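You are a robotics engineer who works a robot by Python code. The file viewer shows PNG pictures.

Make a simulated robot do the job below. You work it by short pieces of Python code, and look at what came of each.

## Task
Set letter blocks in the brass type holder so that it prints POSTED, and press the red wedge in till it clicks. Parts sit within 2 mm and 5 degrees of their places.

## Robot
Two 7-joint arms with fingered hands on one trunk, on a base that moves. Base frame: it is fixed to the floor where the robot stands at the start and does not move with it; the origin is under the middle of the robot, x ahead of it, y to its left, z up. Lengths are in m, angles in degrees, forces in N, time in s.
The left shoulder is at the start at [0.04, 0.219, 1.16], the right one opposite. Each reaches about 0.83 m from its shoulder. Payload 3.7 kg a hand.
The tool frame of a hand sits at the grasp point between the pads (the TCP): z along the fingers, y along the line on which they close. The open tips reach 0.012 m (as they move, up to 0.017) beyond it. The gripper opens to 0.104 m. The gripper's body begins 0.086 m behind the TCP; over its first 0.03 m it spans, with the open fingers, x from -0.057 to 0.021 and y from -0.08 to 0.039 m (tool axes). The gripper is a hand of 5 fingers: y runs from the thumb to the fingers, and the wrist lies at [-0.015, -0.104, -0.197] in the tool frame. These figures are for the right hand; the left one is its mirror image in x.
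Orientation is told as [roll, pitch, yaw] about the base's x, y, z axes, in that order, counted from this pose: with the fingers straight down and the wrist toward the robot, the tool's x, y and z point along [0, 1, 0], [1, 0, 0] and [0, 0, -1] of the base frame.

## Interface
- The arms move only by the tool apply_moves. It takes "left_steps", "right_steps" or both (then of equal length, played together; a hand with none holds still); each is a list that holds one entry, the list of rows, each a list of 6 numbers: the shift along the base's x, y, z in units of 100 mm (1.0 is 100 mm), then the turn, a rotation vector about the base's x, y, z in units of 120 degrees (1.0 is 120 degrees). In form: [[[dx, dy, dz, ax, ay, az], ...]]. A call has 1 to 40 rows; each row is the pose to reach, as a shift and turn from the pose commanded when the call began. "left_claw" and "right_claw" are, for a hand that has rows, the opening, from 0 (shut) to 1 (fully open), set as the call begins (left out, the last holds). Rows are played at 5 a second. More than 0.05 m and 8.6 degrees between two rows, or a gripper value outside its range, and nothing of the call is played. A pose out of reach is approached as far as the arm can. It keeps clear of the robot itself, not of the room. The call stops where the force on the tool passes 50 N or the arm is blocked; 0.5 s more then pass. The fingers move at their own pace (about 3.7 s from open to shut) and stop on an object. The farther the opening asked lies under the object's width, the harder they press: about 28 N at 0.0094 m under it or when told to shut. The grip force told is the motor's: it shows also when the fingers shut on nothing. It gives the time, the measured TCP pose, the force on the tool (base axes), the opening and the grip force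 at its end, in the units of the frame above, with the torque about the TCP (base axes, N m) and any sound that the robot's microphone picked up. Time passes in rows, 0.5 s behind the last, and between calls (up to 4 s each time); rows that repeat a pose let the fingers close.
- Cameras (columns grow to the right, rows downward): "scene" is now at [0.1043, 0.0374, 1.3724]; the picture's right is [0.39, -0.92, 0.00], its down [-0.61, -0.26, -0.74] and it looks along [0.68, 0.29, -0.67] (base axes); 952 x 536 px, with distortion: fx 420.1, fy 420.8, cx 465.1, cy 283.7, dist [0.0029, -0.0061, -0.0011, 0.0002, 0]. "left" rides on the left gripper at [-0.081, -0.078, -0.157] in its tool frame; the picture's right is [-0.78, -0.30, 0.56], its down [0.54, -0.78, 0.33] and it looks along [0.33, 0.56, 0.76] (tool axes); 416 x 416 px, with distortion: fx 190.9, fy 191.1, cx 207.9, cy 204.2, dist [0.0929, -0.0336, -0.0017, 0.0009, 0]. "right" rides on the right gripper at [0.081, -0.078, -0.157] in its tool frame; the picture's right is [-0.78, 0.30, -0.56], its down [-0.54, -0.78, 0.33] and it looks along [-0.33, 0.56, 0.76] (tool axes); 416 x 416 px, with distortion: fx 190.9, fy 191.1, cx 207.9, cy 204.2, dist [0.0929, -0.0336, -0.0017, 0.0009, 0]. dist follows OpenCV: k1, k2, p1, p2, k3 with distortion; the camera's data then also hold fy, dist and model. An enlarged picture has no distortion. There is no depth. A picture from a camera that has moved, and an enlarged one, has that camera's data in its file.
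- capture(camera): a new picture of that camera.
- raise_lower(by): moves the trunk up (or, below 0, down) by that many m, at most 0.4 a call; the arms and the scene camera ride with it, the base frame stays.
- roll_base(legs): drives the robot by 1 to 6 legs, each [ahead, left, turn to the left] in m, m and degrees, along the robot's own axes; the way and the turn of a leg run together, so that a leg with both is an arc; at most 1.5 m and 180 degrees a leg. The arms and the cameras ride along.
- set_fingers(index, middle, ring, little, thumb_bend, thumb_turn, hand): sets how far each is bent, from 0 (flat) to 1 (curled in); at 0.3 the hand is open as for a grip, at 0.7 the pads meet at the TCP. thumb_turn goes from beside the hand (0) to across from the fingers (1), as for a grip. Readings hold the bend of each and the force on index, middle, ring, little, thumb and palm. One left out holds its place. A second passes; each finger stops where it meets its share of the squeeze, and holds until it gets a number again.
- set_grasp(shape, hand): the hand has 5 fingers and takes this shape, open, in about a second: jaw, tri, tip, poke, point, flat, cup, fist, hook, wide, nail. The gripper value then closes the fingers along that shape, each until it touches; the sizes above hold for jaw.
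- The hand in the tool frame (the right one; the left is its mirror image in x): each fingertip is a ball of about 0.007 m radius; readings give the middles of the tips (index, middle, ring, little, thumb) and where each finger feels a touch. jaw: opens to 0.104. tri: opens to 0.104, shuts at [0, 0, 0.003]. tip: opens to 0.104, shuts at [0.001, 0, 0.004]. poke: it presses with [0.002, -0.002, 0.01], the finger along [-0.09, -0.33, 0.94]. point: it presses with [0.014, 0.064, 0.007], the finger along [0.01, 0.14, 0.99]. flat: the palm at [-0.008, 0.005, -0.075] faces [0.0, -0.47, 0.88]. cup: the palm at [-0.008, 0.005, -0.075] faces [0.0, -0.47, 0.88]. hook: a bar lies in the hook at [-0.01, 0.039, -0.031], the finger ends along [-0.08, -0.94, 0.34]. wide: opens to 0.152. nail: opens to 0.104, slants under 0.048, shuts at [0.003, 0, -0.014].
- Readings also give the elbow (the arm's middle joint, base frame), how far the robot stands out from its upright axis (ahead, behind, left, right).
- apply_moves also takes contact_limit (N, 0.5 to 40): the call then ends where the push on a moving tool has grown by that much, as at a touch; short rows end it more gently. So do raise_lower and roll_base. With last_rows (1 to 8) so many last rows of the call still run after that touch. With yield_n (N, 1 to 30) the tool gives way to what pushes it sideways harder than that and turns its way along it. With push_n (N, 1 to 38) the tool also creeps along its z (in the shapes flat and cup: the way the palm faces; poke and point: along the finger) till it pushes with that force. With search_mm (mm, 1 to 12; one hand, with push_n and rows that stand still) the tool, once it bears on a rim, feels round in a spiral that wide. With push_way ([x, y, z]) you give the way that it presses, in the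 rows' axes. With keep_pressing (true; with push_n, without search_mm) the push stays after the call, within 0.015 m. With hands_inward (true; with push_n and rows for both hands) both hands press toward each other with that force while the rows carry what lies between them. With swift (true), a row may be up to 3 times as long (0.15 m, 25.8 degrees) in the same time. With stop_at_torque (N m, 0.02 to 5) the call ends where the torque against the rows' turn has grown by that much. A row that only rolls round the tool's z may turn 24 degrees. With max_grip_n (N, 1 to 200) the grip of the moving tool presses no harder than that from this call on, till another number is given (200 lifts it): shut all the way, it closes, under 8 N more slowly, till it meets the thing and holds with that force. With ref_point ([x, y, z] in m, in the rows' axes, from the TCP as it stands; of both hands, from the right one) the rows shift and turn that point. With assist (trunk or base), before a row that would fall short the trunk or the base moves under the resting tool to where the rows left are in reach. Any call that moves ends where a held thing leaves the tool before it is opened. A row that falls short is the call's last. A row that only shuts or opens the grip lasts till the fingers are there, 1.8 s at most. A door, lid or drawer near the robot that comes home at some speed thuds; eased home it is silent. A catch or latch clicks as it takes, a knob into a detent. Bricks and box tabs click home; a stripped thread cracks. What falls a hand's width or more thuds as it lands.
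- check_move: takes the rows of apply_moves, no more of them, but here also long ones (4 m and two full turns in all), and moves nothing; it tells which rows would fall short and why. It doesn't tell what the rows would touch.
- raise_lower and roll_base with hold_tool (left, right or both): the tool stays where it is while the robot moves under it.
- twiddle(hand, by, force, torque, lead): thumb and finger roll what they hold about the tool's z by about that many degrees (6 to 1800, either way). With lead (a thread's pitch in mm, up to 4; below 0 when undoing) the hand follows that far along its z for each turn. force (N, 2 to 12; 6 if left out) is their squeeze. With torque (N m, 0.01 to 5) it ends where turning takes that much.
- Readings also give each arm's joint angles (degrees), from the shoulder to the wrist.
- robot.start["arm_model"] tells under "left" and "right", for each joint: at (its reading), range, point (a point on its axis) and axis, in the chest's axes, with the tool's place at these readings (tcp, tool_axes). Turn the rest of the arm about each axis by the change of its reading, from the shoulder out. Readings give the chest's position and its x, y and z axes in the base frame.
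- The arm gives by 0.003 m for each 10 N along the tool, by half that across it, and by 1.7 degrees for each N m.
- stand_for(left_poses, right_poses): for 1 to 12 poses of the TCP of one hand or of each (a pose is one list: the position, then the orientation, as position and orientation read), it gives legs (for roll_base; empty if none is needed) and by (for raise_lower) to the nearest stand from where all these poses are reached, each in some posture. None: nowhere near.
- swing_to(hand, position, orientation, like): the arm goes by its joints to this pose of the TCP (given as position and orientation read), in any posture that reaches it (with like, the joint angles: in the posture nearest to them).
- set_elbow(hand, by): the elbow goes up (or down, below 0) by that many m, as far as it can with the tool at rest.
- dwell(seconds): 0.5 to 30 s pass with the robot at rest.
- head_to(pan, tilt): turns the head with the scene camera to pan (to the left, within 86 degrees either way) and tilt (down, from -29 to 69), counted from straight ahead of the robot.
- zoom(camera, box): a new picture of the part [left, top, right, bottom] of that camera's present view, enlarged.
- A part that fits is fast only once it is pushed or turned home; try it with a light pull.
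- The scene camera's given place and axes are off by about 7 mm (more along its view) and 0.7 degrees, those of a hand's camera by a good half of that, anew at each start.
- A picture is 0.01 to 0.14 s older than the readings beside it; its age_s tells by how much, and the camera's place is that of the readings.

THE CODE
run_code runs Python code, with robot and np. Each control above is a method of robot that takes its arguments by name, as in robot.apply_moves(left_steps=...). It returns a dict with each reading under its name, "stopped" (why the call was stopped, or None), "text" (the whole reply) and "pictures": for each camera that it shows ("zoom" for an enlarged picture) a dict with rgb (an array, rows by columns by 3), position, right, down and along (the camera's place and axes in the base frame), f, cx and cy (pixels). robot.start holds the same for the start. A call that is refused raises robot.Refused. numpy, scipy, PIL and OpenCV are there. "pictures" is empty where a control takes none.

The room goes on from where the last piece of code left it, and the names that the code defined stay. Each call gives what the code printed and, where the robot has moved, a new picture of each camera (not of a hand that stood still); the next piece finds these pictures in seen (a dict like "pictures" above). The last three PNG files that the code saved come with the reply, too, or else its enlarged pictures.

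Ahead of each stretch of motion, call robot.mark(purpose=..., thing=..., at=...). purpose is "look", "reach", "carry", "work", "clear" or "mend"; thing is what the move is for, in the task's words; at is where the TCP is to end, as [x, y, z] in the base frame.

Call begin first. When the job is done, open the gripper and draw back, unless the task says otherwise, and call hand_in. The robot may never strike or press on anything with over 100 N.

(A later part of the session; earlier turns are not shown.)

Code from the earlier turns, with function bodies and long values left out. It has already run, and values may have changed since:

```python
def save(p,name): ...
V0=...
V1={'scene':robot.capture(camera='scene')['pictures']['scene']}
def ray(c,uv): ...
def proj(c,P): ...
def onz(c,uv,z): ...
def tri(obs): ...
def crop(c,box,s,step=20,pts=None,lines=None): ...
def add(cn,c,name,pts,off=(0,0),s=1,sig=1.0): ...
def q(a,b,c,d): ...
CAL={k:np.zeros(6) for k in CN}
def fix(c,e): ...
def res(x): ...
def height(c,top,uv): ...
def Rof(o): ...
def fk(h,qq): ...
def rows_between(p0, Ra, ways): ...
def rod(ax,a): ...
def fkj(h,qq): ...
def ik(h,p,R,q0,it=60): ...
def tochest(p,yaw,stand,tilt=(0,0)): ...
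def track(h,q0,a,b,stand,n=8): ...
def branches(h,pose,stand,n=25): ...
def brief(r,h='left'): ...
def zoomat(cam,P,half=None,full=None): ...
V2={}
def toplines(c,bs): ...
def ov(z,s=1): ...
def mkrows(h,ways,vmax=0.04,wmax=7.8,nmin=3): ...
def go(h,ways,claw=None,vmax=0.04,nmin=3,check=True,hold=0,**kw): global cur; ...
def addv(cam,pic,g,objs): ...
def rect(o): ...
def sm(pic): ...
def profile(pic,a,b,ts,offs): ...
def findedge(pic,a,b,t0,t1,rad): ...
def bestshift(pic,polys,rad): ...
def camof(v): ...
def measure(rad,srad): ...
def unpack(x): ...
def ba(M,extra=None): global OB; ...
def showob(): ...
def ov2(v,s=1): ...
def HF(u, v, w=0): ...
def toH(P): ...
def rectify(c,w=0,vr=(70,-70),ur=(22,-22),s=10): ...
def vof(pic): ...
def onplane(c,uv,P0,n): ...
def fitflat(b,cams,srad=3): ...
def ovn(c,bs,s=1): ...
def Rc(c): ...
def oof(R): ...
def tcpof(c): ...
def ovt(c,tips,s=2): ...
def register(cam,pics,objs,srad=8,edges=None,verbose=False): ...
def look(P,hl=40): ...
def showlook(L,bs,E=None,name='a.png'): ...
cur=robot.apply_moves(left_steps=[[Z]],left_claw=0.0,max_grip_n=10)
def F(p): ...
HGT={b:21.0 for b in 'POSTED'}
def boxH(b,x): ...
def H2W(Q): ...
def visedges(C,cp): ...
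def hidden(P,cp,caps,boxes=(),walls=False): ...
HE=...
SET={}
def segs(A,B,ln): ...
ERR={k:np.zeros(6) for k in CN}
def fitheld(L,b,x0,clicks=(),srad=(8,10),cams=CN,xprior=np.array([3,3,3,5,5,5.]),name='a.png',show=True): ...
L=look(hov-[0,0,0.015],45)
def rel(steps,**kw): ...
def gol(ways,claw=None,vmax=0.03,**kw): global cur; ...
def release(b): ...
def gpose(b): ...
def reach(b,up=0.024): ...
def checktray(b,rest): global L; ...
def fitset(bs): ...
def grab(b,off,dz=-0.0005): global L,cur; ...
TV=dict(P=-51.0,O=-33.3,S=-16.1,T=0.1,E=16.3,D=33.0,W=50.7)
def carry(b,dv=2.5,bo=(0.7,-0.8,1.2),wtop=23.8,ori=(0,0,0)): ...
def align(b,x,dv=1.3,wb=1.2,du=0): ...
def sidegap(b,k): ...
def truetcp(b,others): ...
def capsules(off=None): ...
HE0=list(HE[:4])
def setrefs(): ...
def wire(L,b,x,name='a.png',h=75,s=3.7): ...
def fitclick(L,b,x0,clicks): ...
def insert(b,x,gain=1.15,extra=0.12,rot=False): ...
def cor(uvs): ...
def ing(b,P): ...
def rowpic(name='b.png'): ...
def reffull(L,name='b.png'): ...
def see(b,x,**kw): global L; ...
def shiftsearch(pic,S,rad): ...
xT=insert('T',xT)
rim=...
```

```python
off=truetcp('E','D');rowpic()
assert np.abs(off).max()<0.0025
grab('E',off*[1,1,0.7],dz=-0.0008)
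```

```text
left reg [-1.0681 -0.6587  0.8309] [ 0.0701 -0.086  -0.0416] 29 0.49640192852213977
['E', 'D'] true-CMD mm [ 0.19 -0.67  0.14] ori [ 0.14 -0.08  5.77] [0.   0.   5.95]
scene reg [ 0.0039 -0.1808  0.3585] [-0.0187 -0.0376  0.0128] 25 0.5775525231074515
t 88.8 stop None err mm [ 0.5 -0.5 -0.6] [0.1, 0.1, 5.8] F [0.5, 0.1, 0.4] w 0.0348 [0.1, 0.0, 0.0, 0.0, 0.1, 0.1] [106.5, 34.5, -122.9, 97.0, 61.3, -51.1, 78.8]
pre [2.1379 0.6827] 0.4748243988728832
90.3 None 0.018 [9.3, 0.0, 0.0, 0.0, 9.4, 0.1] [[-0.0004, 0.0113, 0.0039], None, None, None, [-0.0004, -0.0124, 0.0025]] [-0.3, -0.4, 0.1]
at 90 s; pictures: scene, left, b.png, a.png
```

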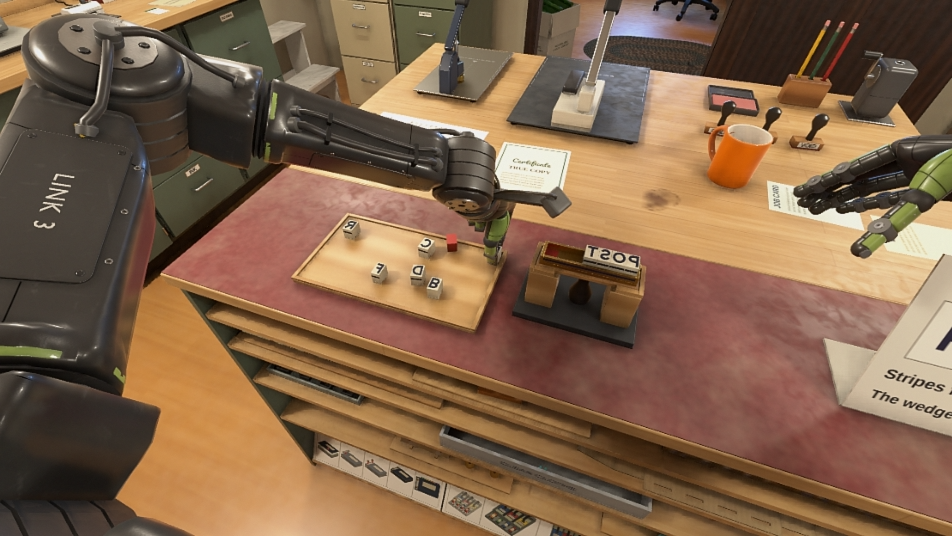

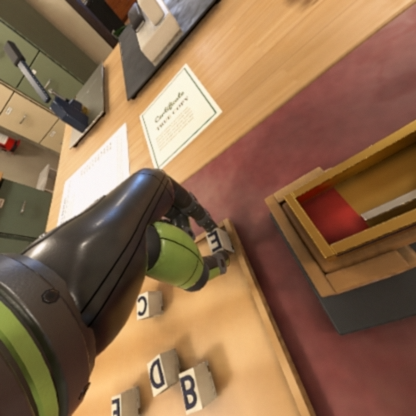

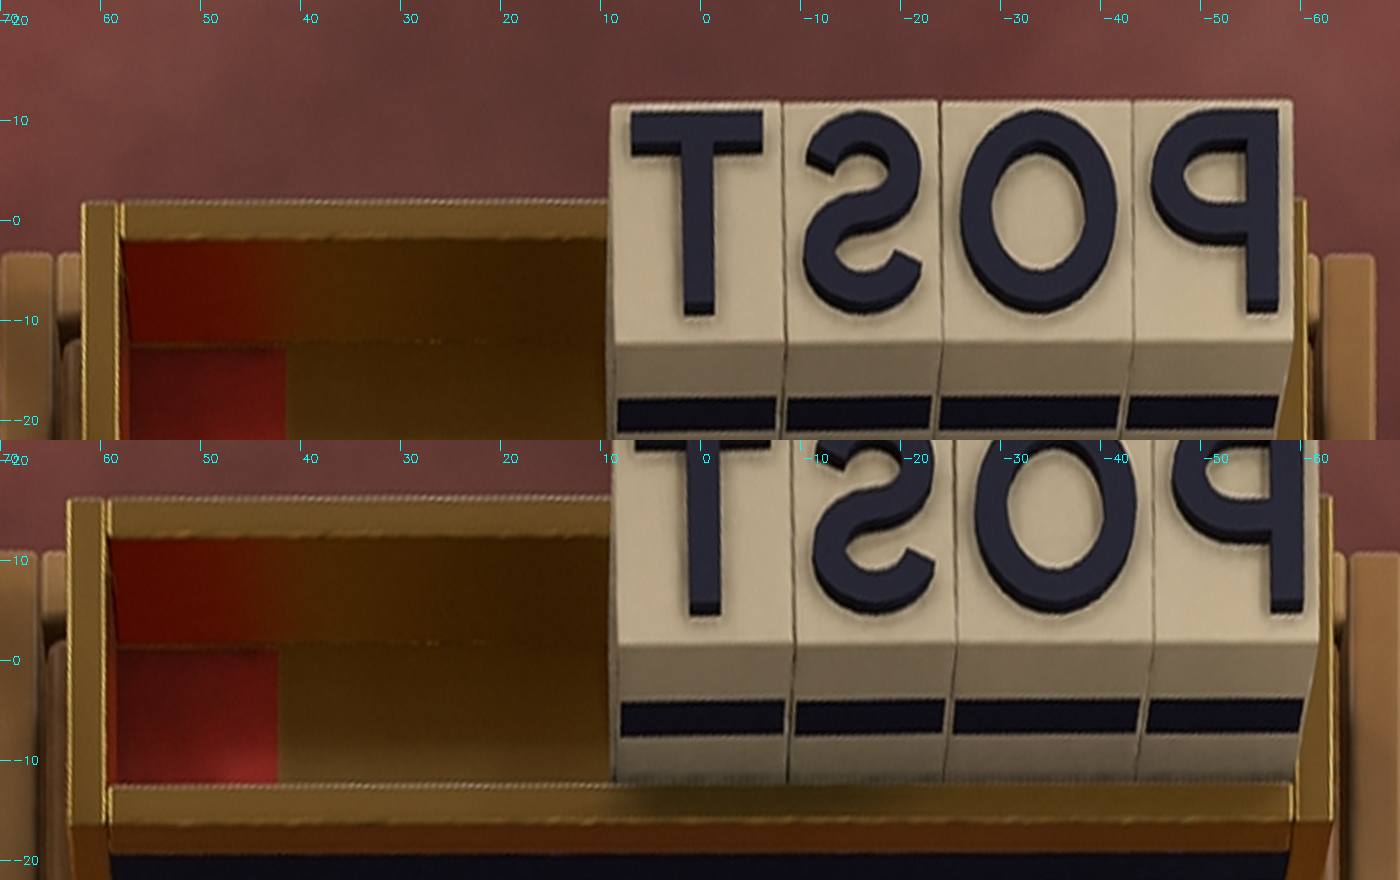

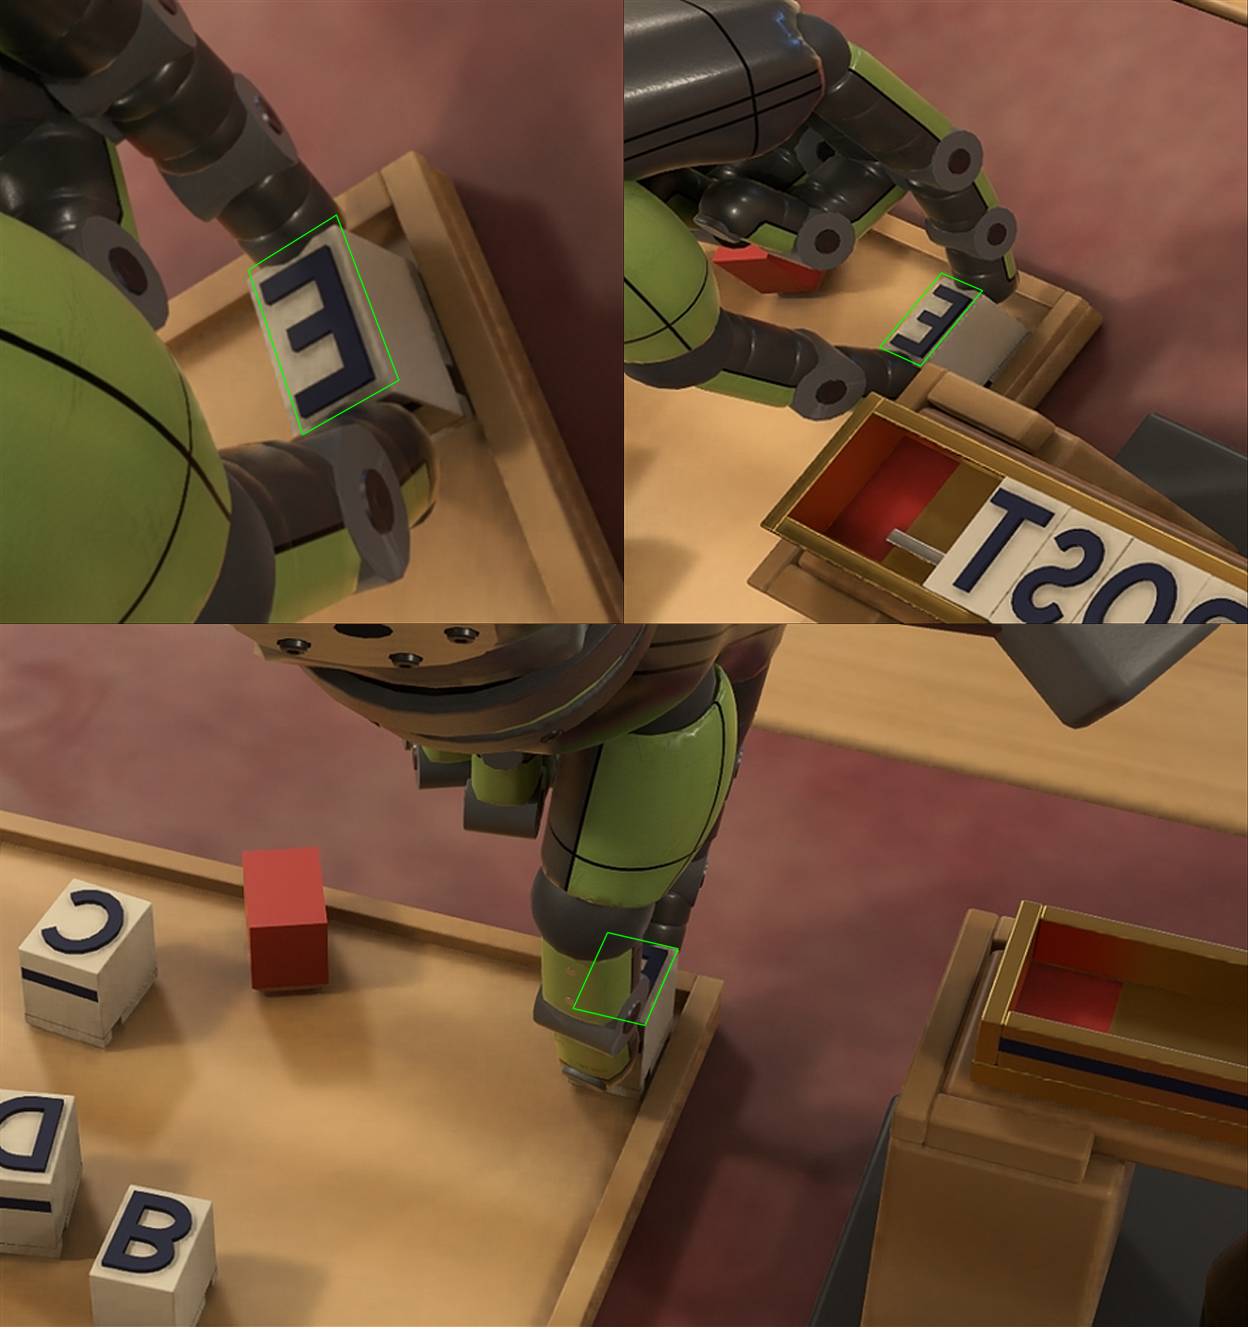

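```python
SET['P']=np.array([-0.05,-51.25,12.35,0,0,0.]);SET['O']=np.array([-0.05,-33.7,12.35,0,0,0.2]);SET['S']=np.array([-0.15,-16.2,12.35,0,0,0.8]);SET['T']=np.array([-0.25,0.2,12.35,0,0,0.9]);setrefs()
TV.update(E=16.25,D=32.8)
xE=carry('E',dv=2.2,bo=(-0.4,-2.3,2.0),wtop=23.6);wire(L,'E',xE,'b.png')
```

```text
t 93.2 stop None err mm [ 1.1 -0.4 -0.2] [0.1, 0.0, 5.3] F [-0.4, 0.6, -0.2] w 0.018 [9.0, 0.0, 0.0, 0.2, 9.0, 0.1] [116.2, 20.1, -115.6, 100.4, 73.1, -64.0, 86.8]
E top [-0.21 16.81 24.53] rot [-1.36  1.58  0.76] sd [0.09 0.12 0.17 0.34 0.29 0.25] rms 0.54 bottom [-0.78 16.31  3.65] tcp [ 1.46 20.3  21.37]
at 93 s; pictures: scene, left, a.png, b.png
```

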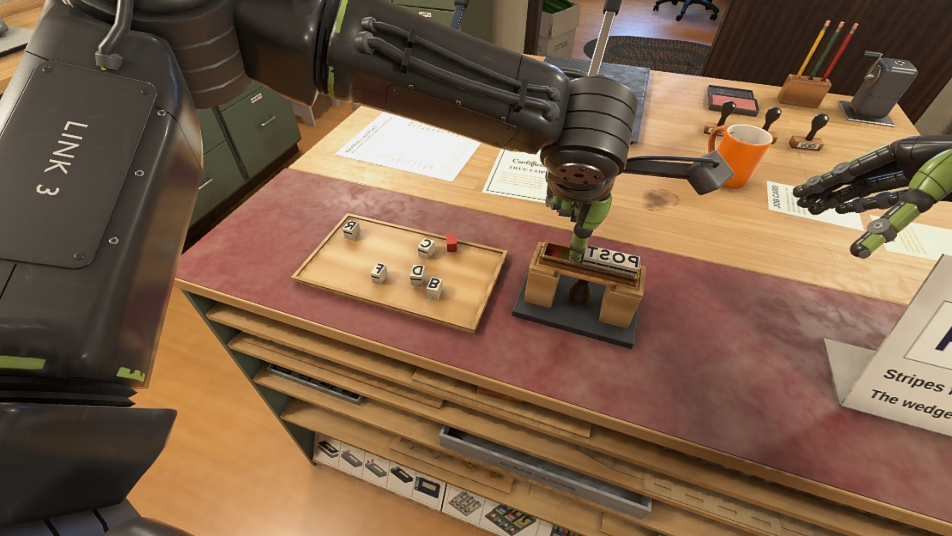

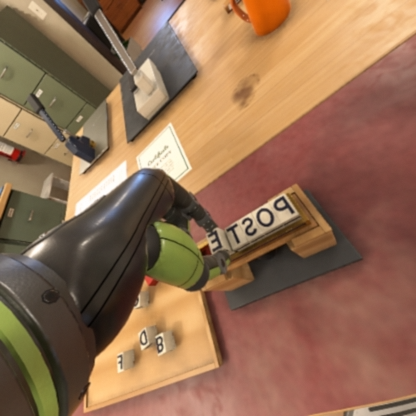

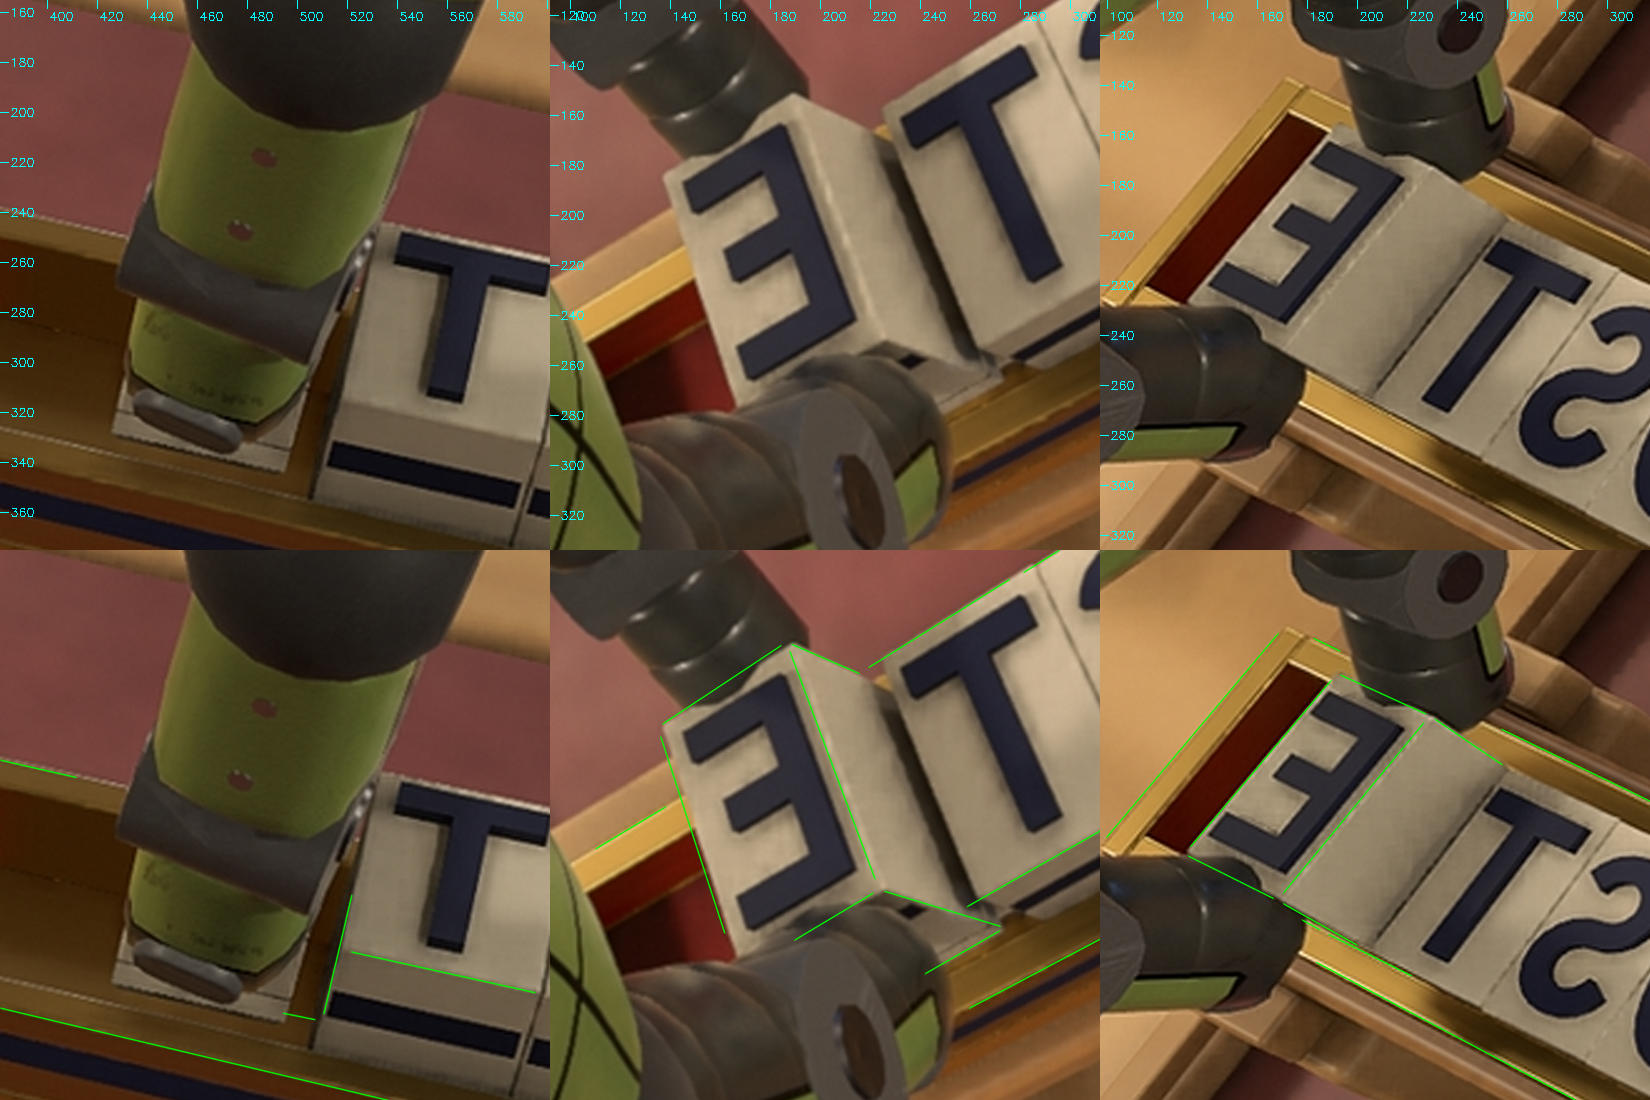

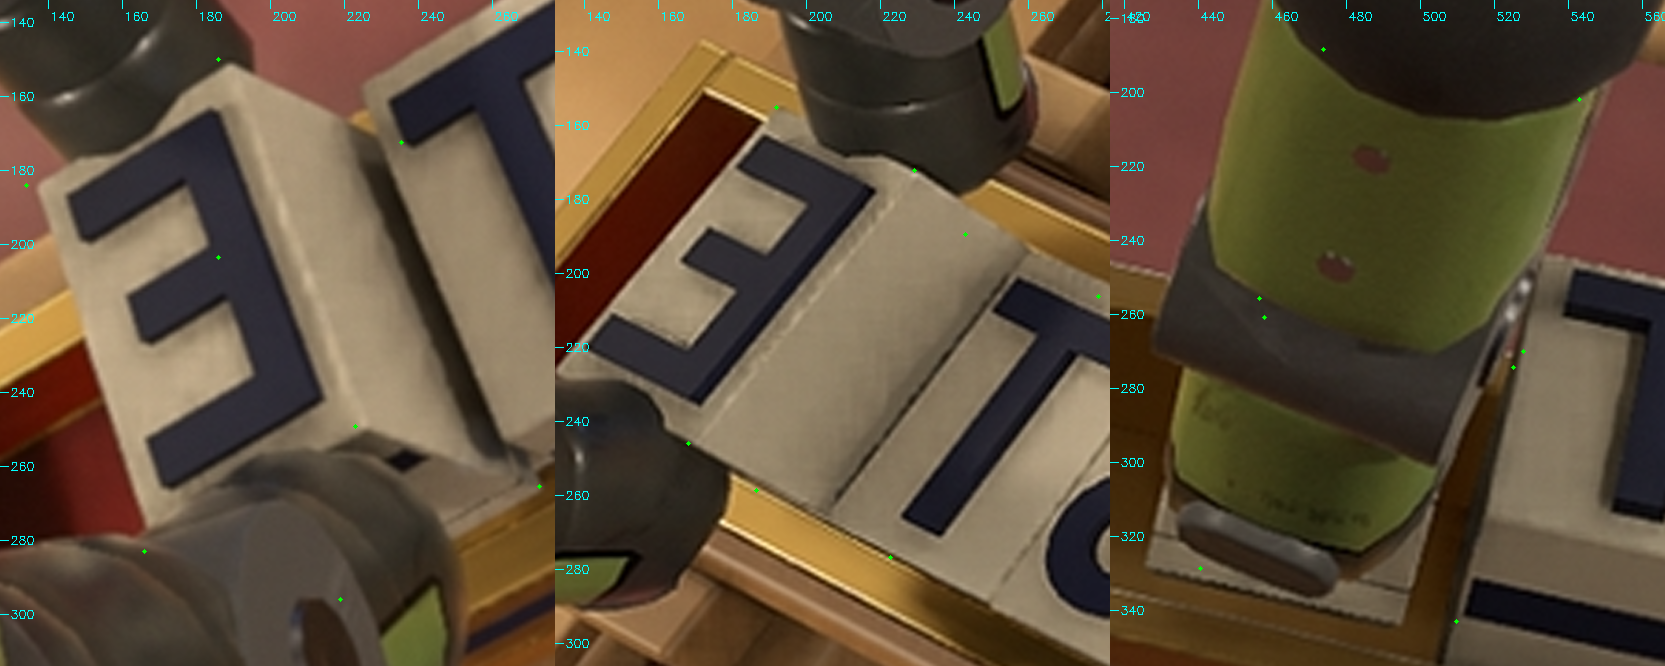

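```python
def setrefs():
    HE[:]=HE0
    for b,x in SET.items():
        C=boxH(b,np.r_[x[:2],12.35,0,0,x[5]]);HE.extend([(tuple(C[0]),tuple(C[1])),(tuple(C[2]),tuple(C[3]))])
        if b=='P': HE.append((tuple(C[1]),tuple(C[2])))
    HE.append((tuple(C[3]),tuple(C[0])))
setrefs()
def refit(b,x,cl,refs):
    c2=[(k,i,np.array(uv)) for k,i,uv in cl+refs]
    for k in ('scene','right'):
        for Q in [(16.2,-40,0),(-16.2,-40,0),(-16.2,20,0)]: c2.append((k,Q,proj(fix(L[k],CAL[k]+ERR[k]),H2W(np.array(Q)))[0]))
    x1=fitheld(L,b,np.r_[x[:3],0,0,0],c2);x2=fitclick(L,b,x1,cl);wire(L,b,x2,'b.png');return x1,x2
CT=boxH('T',SET['T'])
x1,x2=refit('E',xE,[('left',2,(188.9,151)),('left',3,(137.3,185.1)),('left',1,(225.4,249.9)),('left',5,(272.4,264)),
 ('right',3,(190.9,154.9)),('right',2,(227.7,172.2)),('right',1,(168.8,245.7)),('right',0,(131.8,227.2)),('scene',4,(425.5,326.9)),('scene',5,(494.6,344.5))],
 [('left',tuple(CT[3]),(225.1,156.7)),('left',tuple(CT[0]),(263.5,253.2))])
```

```text
E top [ 0.23 19.56 22.4 ] rot [-1.55  1.54  0.32] sd [0.07 0.1  0.14 0.29 0.3  0.24] rms 0.52 bottom [-0.34 18.99  1.52] tcp [ 1.46 20.3  21.37]
E top [ 0.07 19.21 22.8 ] rot [-0.15 -0.23  0.25] sd [0.08 0.14 0.13 0.39 0.42 0.33] bottom [ 0.16 19.16  1.9 ] res [-0.1 -0.  -1.1 -1.4  0.6  0.7  0.3  0.7 -0.5 -1.2  0.4 -0.5  0.3  0.4 -0.6 -0.7  0.5  1.8 -0.2 -0. ] [ 0.0185  0.0044 -0.1515]
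at 93 s; pictures: a.png, b.png
```

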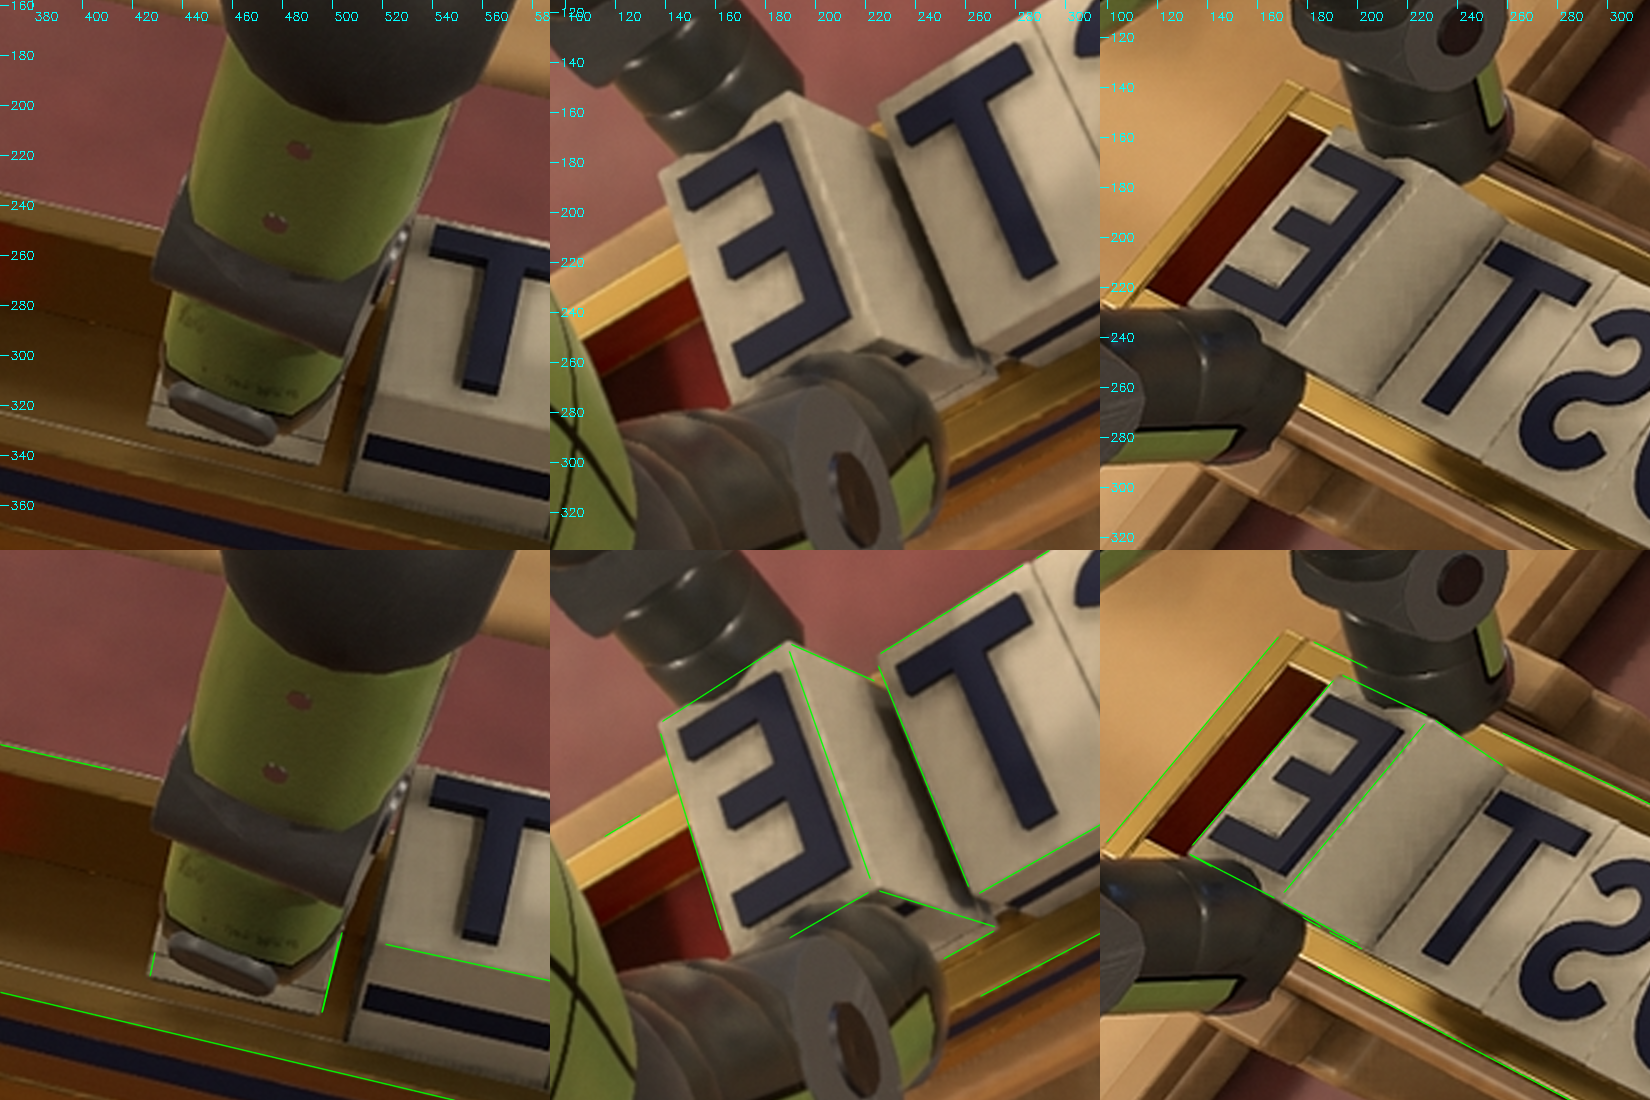

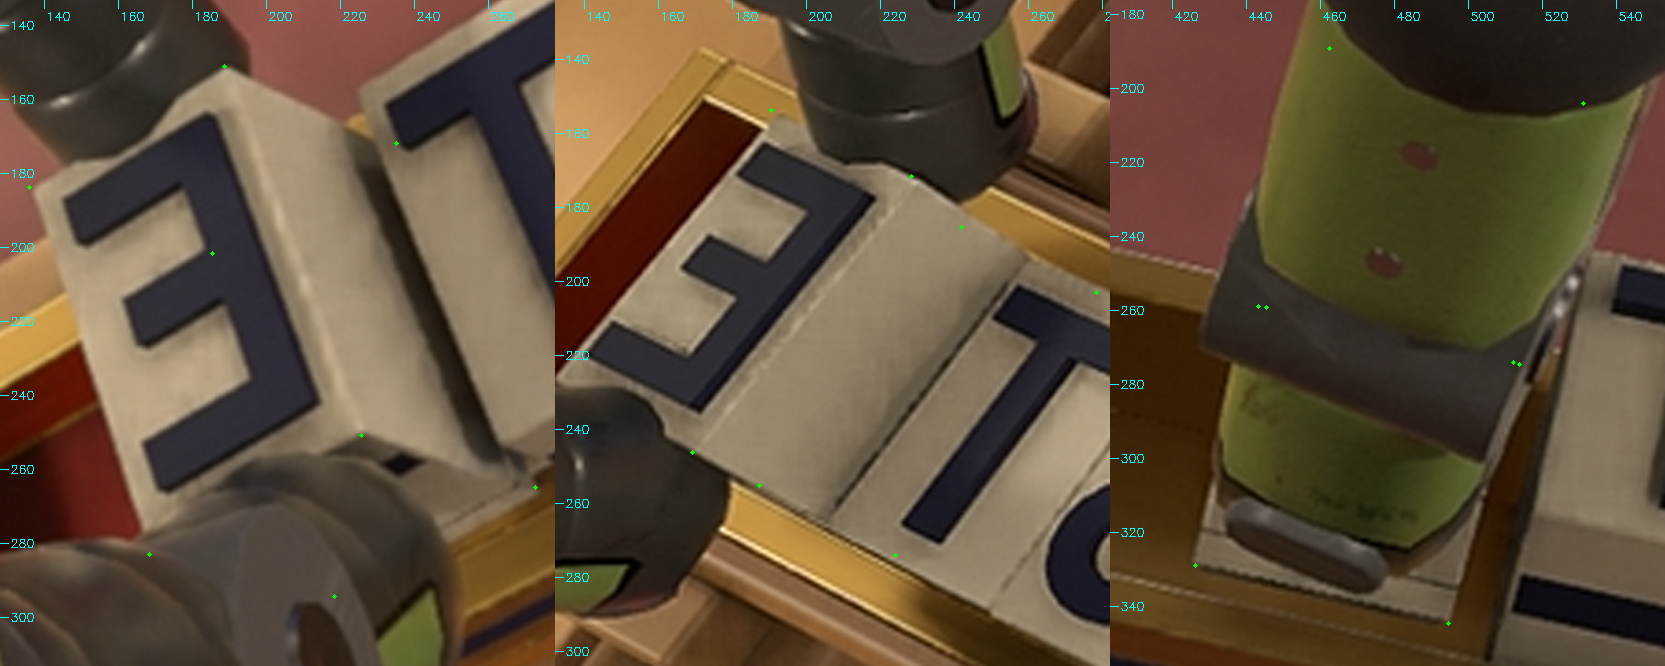

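```python
xE=x2.copy();xE[0]+=0.08
xE=insert('E',xE,extra=0.2)
```

```text
t 95.0 stop None tcpH [-0.4 19.  12. ] [0.1, 0.0, 5.3] F [1.1, -0.4, 1.0] None w 0.0184 [10.2, 0.1, 0.1, 0.1, 9.4, 0.0] []
E top [ 0.39 16.92 12.19] rot [ 0.09 -0.01 -0.59] sd [0.11 0.18 0.23 0.33 0.34 0.34] rms 0.54 bottom [ 0.39 16.95 -8.71] tcp [-0.37 18.96 11.97]
at 95 s; pictures: scene, left, a.png
```

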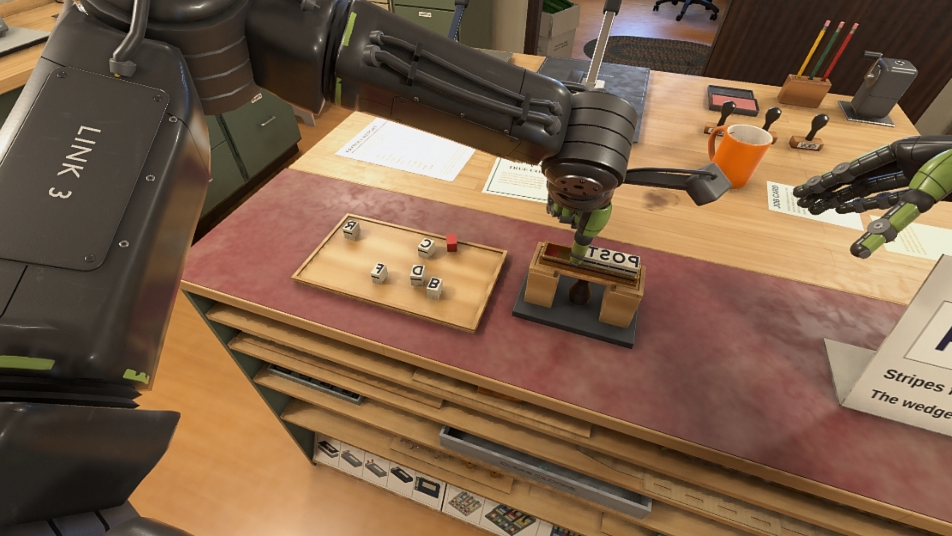

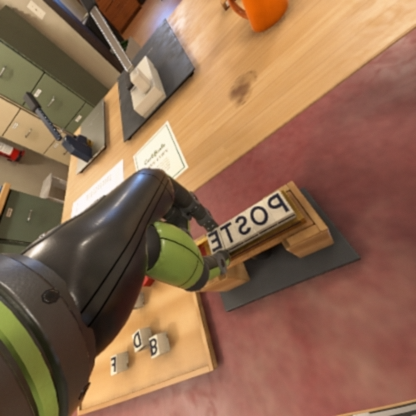

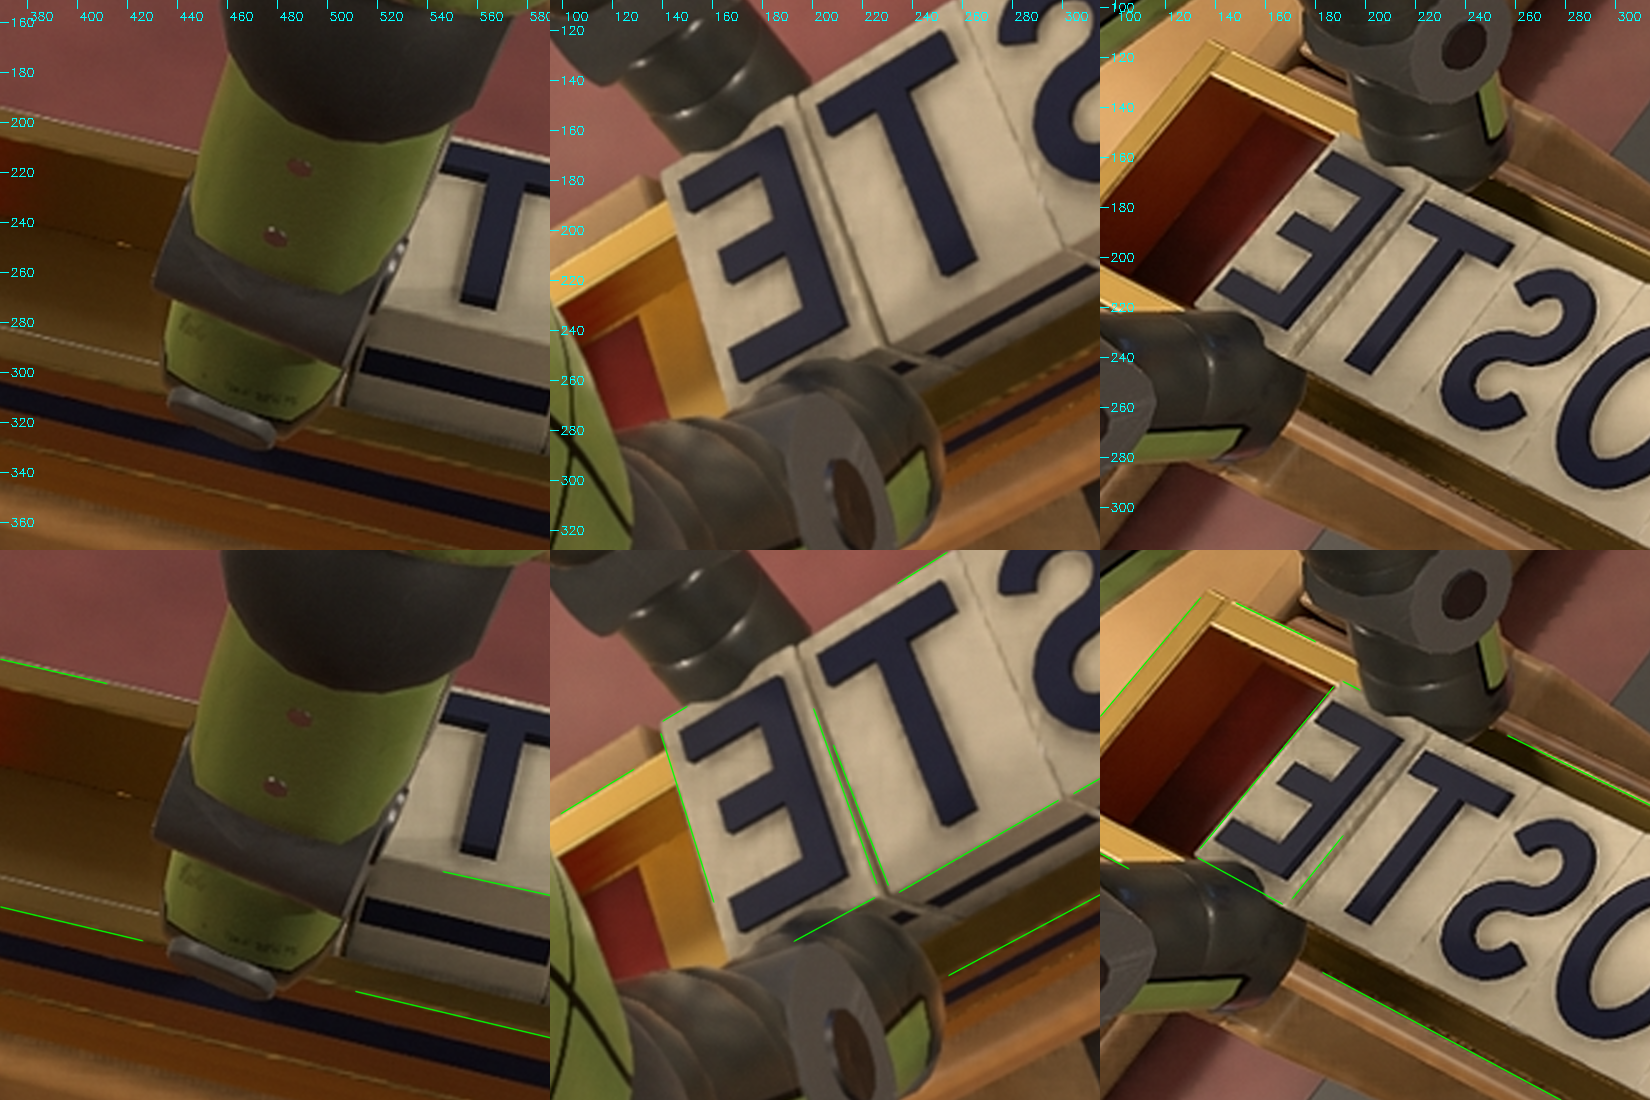

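```python
SET['E']=np.r_[xE[:2],12.35,0,0,xE[5]]
release('E');reach('D')
checktray('D','DW');rowpic();off=truetcp('D','W')
```

```text
t 97.1 stop None tcpH [-0.6 17.5 33.6] [0.1, 0.0, 5.3] F [0.2, -0.7, 0.0] None w 0.0344 [0.0, 0.1, 0.0, 0.0, 0.1, 0.0] []
t 100.4 stop None err mm [0.1 0.9 1.7] [0.0, 0.0, 17.8] F [0.0, -1.6, 0.6] w 0.0344 [0.0, 0.0, 0.1, 0.1, 0.0, 0.0] [111.7, 56.6, -121.8, 118.3, 55.2, -64.6, 85.3]
scene [ 0.41 -0.34] -0.18 0.07
left [-0.24 -0.36] -0.03 0.08
right [0.7  0.55] -0.56 0.44
scene reg [-0.4271  0.0479 -0.6271] [ 0.0258 -0.0486  0.0649] 25 0.37915259237179405
left reg [-0.2723 -0.1237  0.188 ] [ 0.0087 -0.0021  0.0247] 30 0.18334496646200366
['D', 'W'] true-CMD mm [0.16 0.06 1.48] ori [ 0.03 -0.1  17.75] [ 0.    0.   17.78]
at 100 s; pictures: scene, left, a.png, b.png
```

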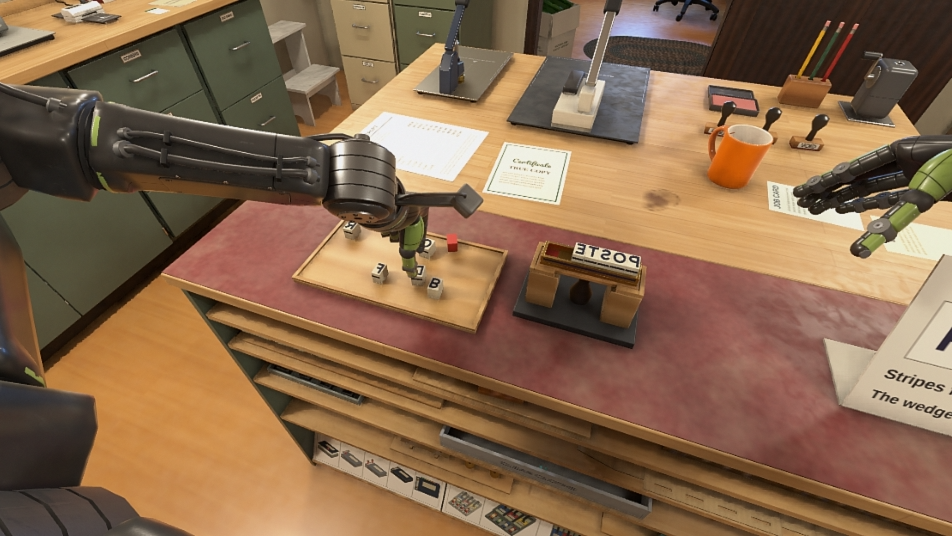

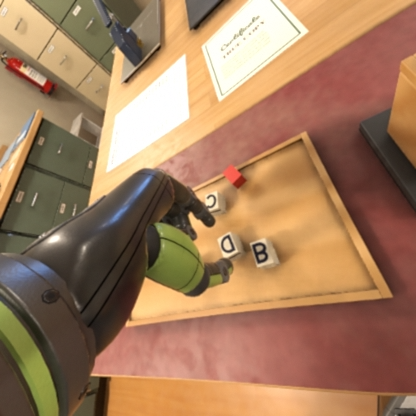

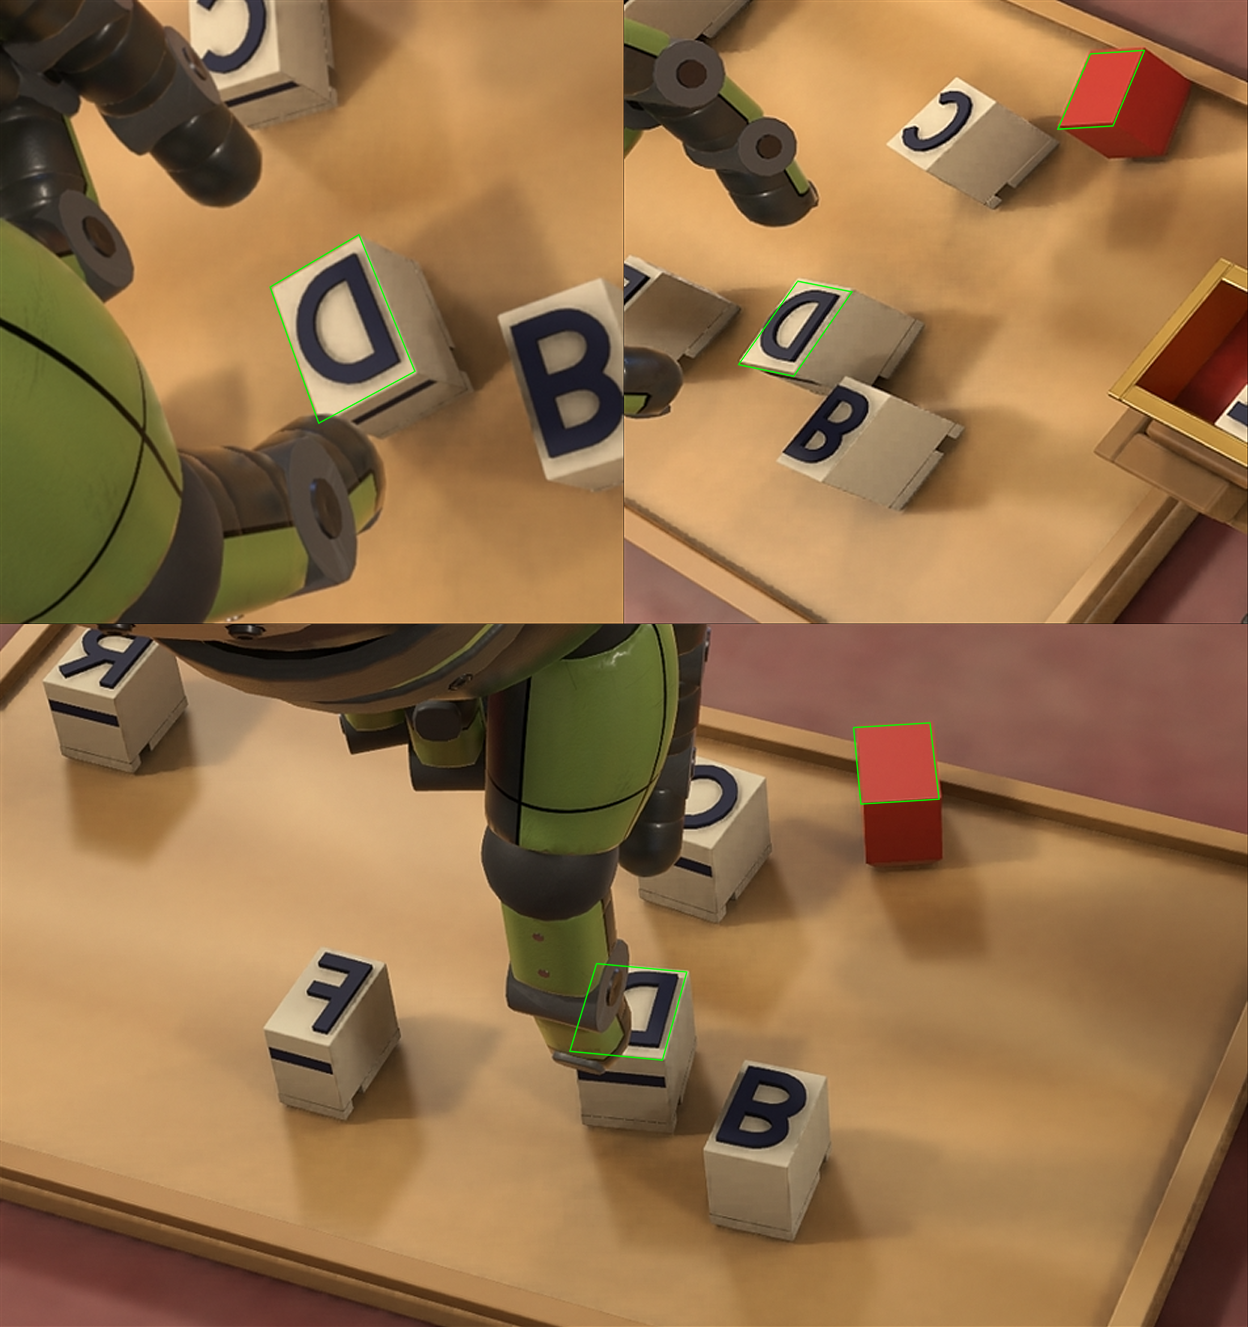

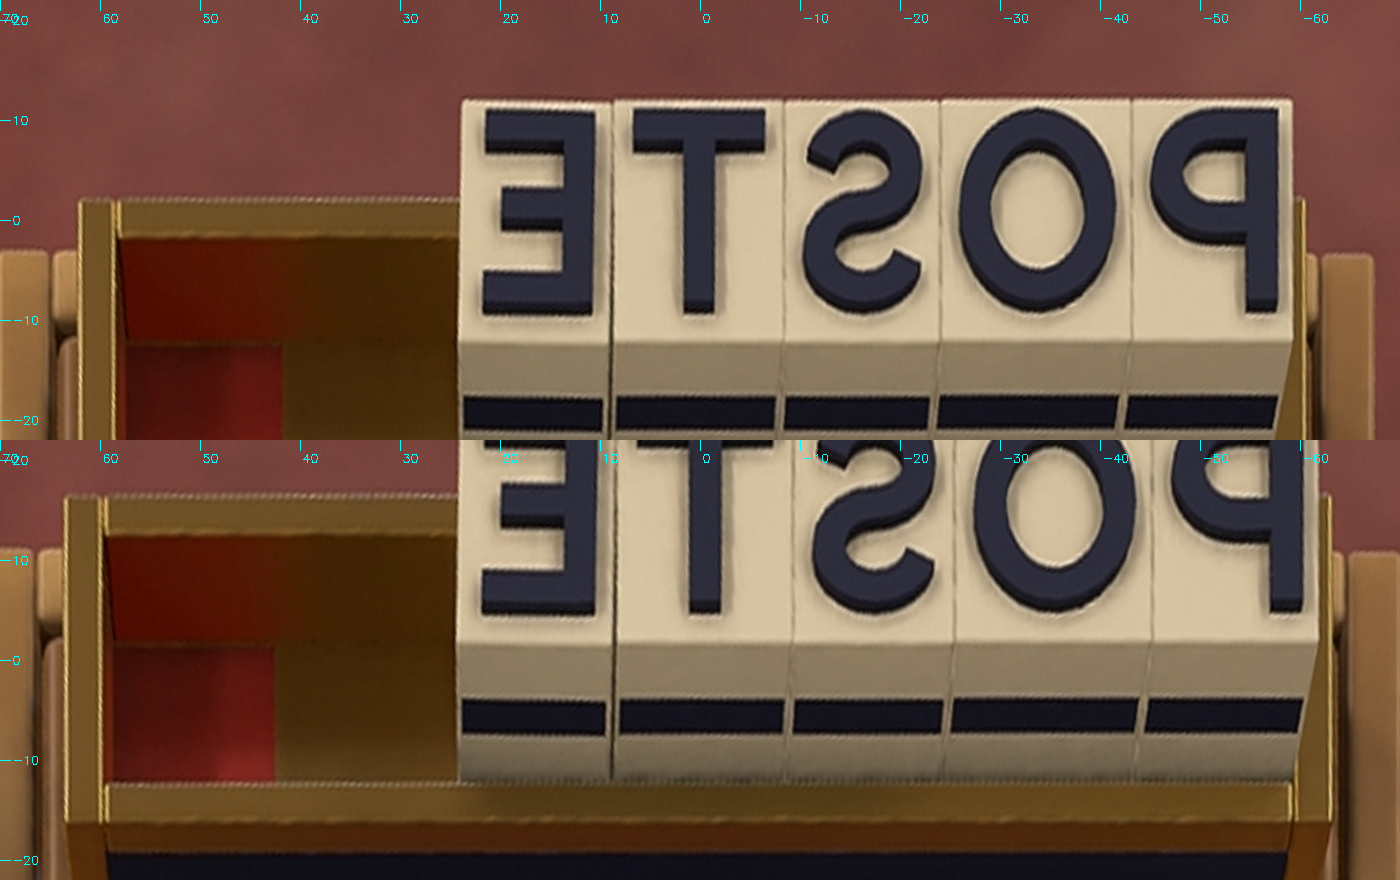

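```python
SET['T']=np.array([0,0.1,12.35,0,0,0.]);SET['S']=np.array([0,-16.2,12.35,0,0,0.]);SET['E']=np.array([0,16.4,12.35,0,0,-0.8]);setrefs()
grab('D',off*[1,1,0.8],dz=-0.0007)
```

```text
t 102.0 stop None err mm [-0.3  1.   0.7] [0.0, 0.0, 17.8] F [-0.8, -0.4, 0.0] w 0.0344 [0.0, 0.1, 0.0, 0.1, 0.0, 0.0] [107.8, 56.1, -122.4, 117.8, 50.8, -63.1, 88.0]
pre [-0.7125  0.5539] 0.5996561854888889
103.5 None 0.0191 [10.2, 0.0, 0.1, 0.0, 10.1, 0.1] [[0.0002, 0.0104, 0.004], None, None, None, [-0.0001, -0.0135, 0.003]] [0.0, 0.1, 0.4]
at 103 s; pictures: scene, left, a.png
```

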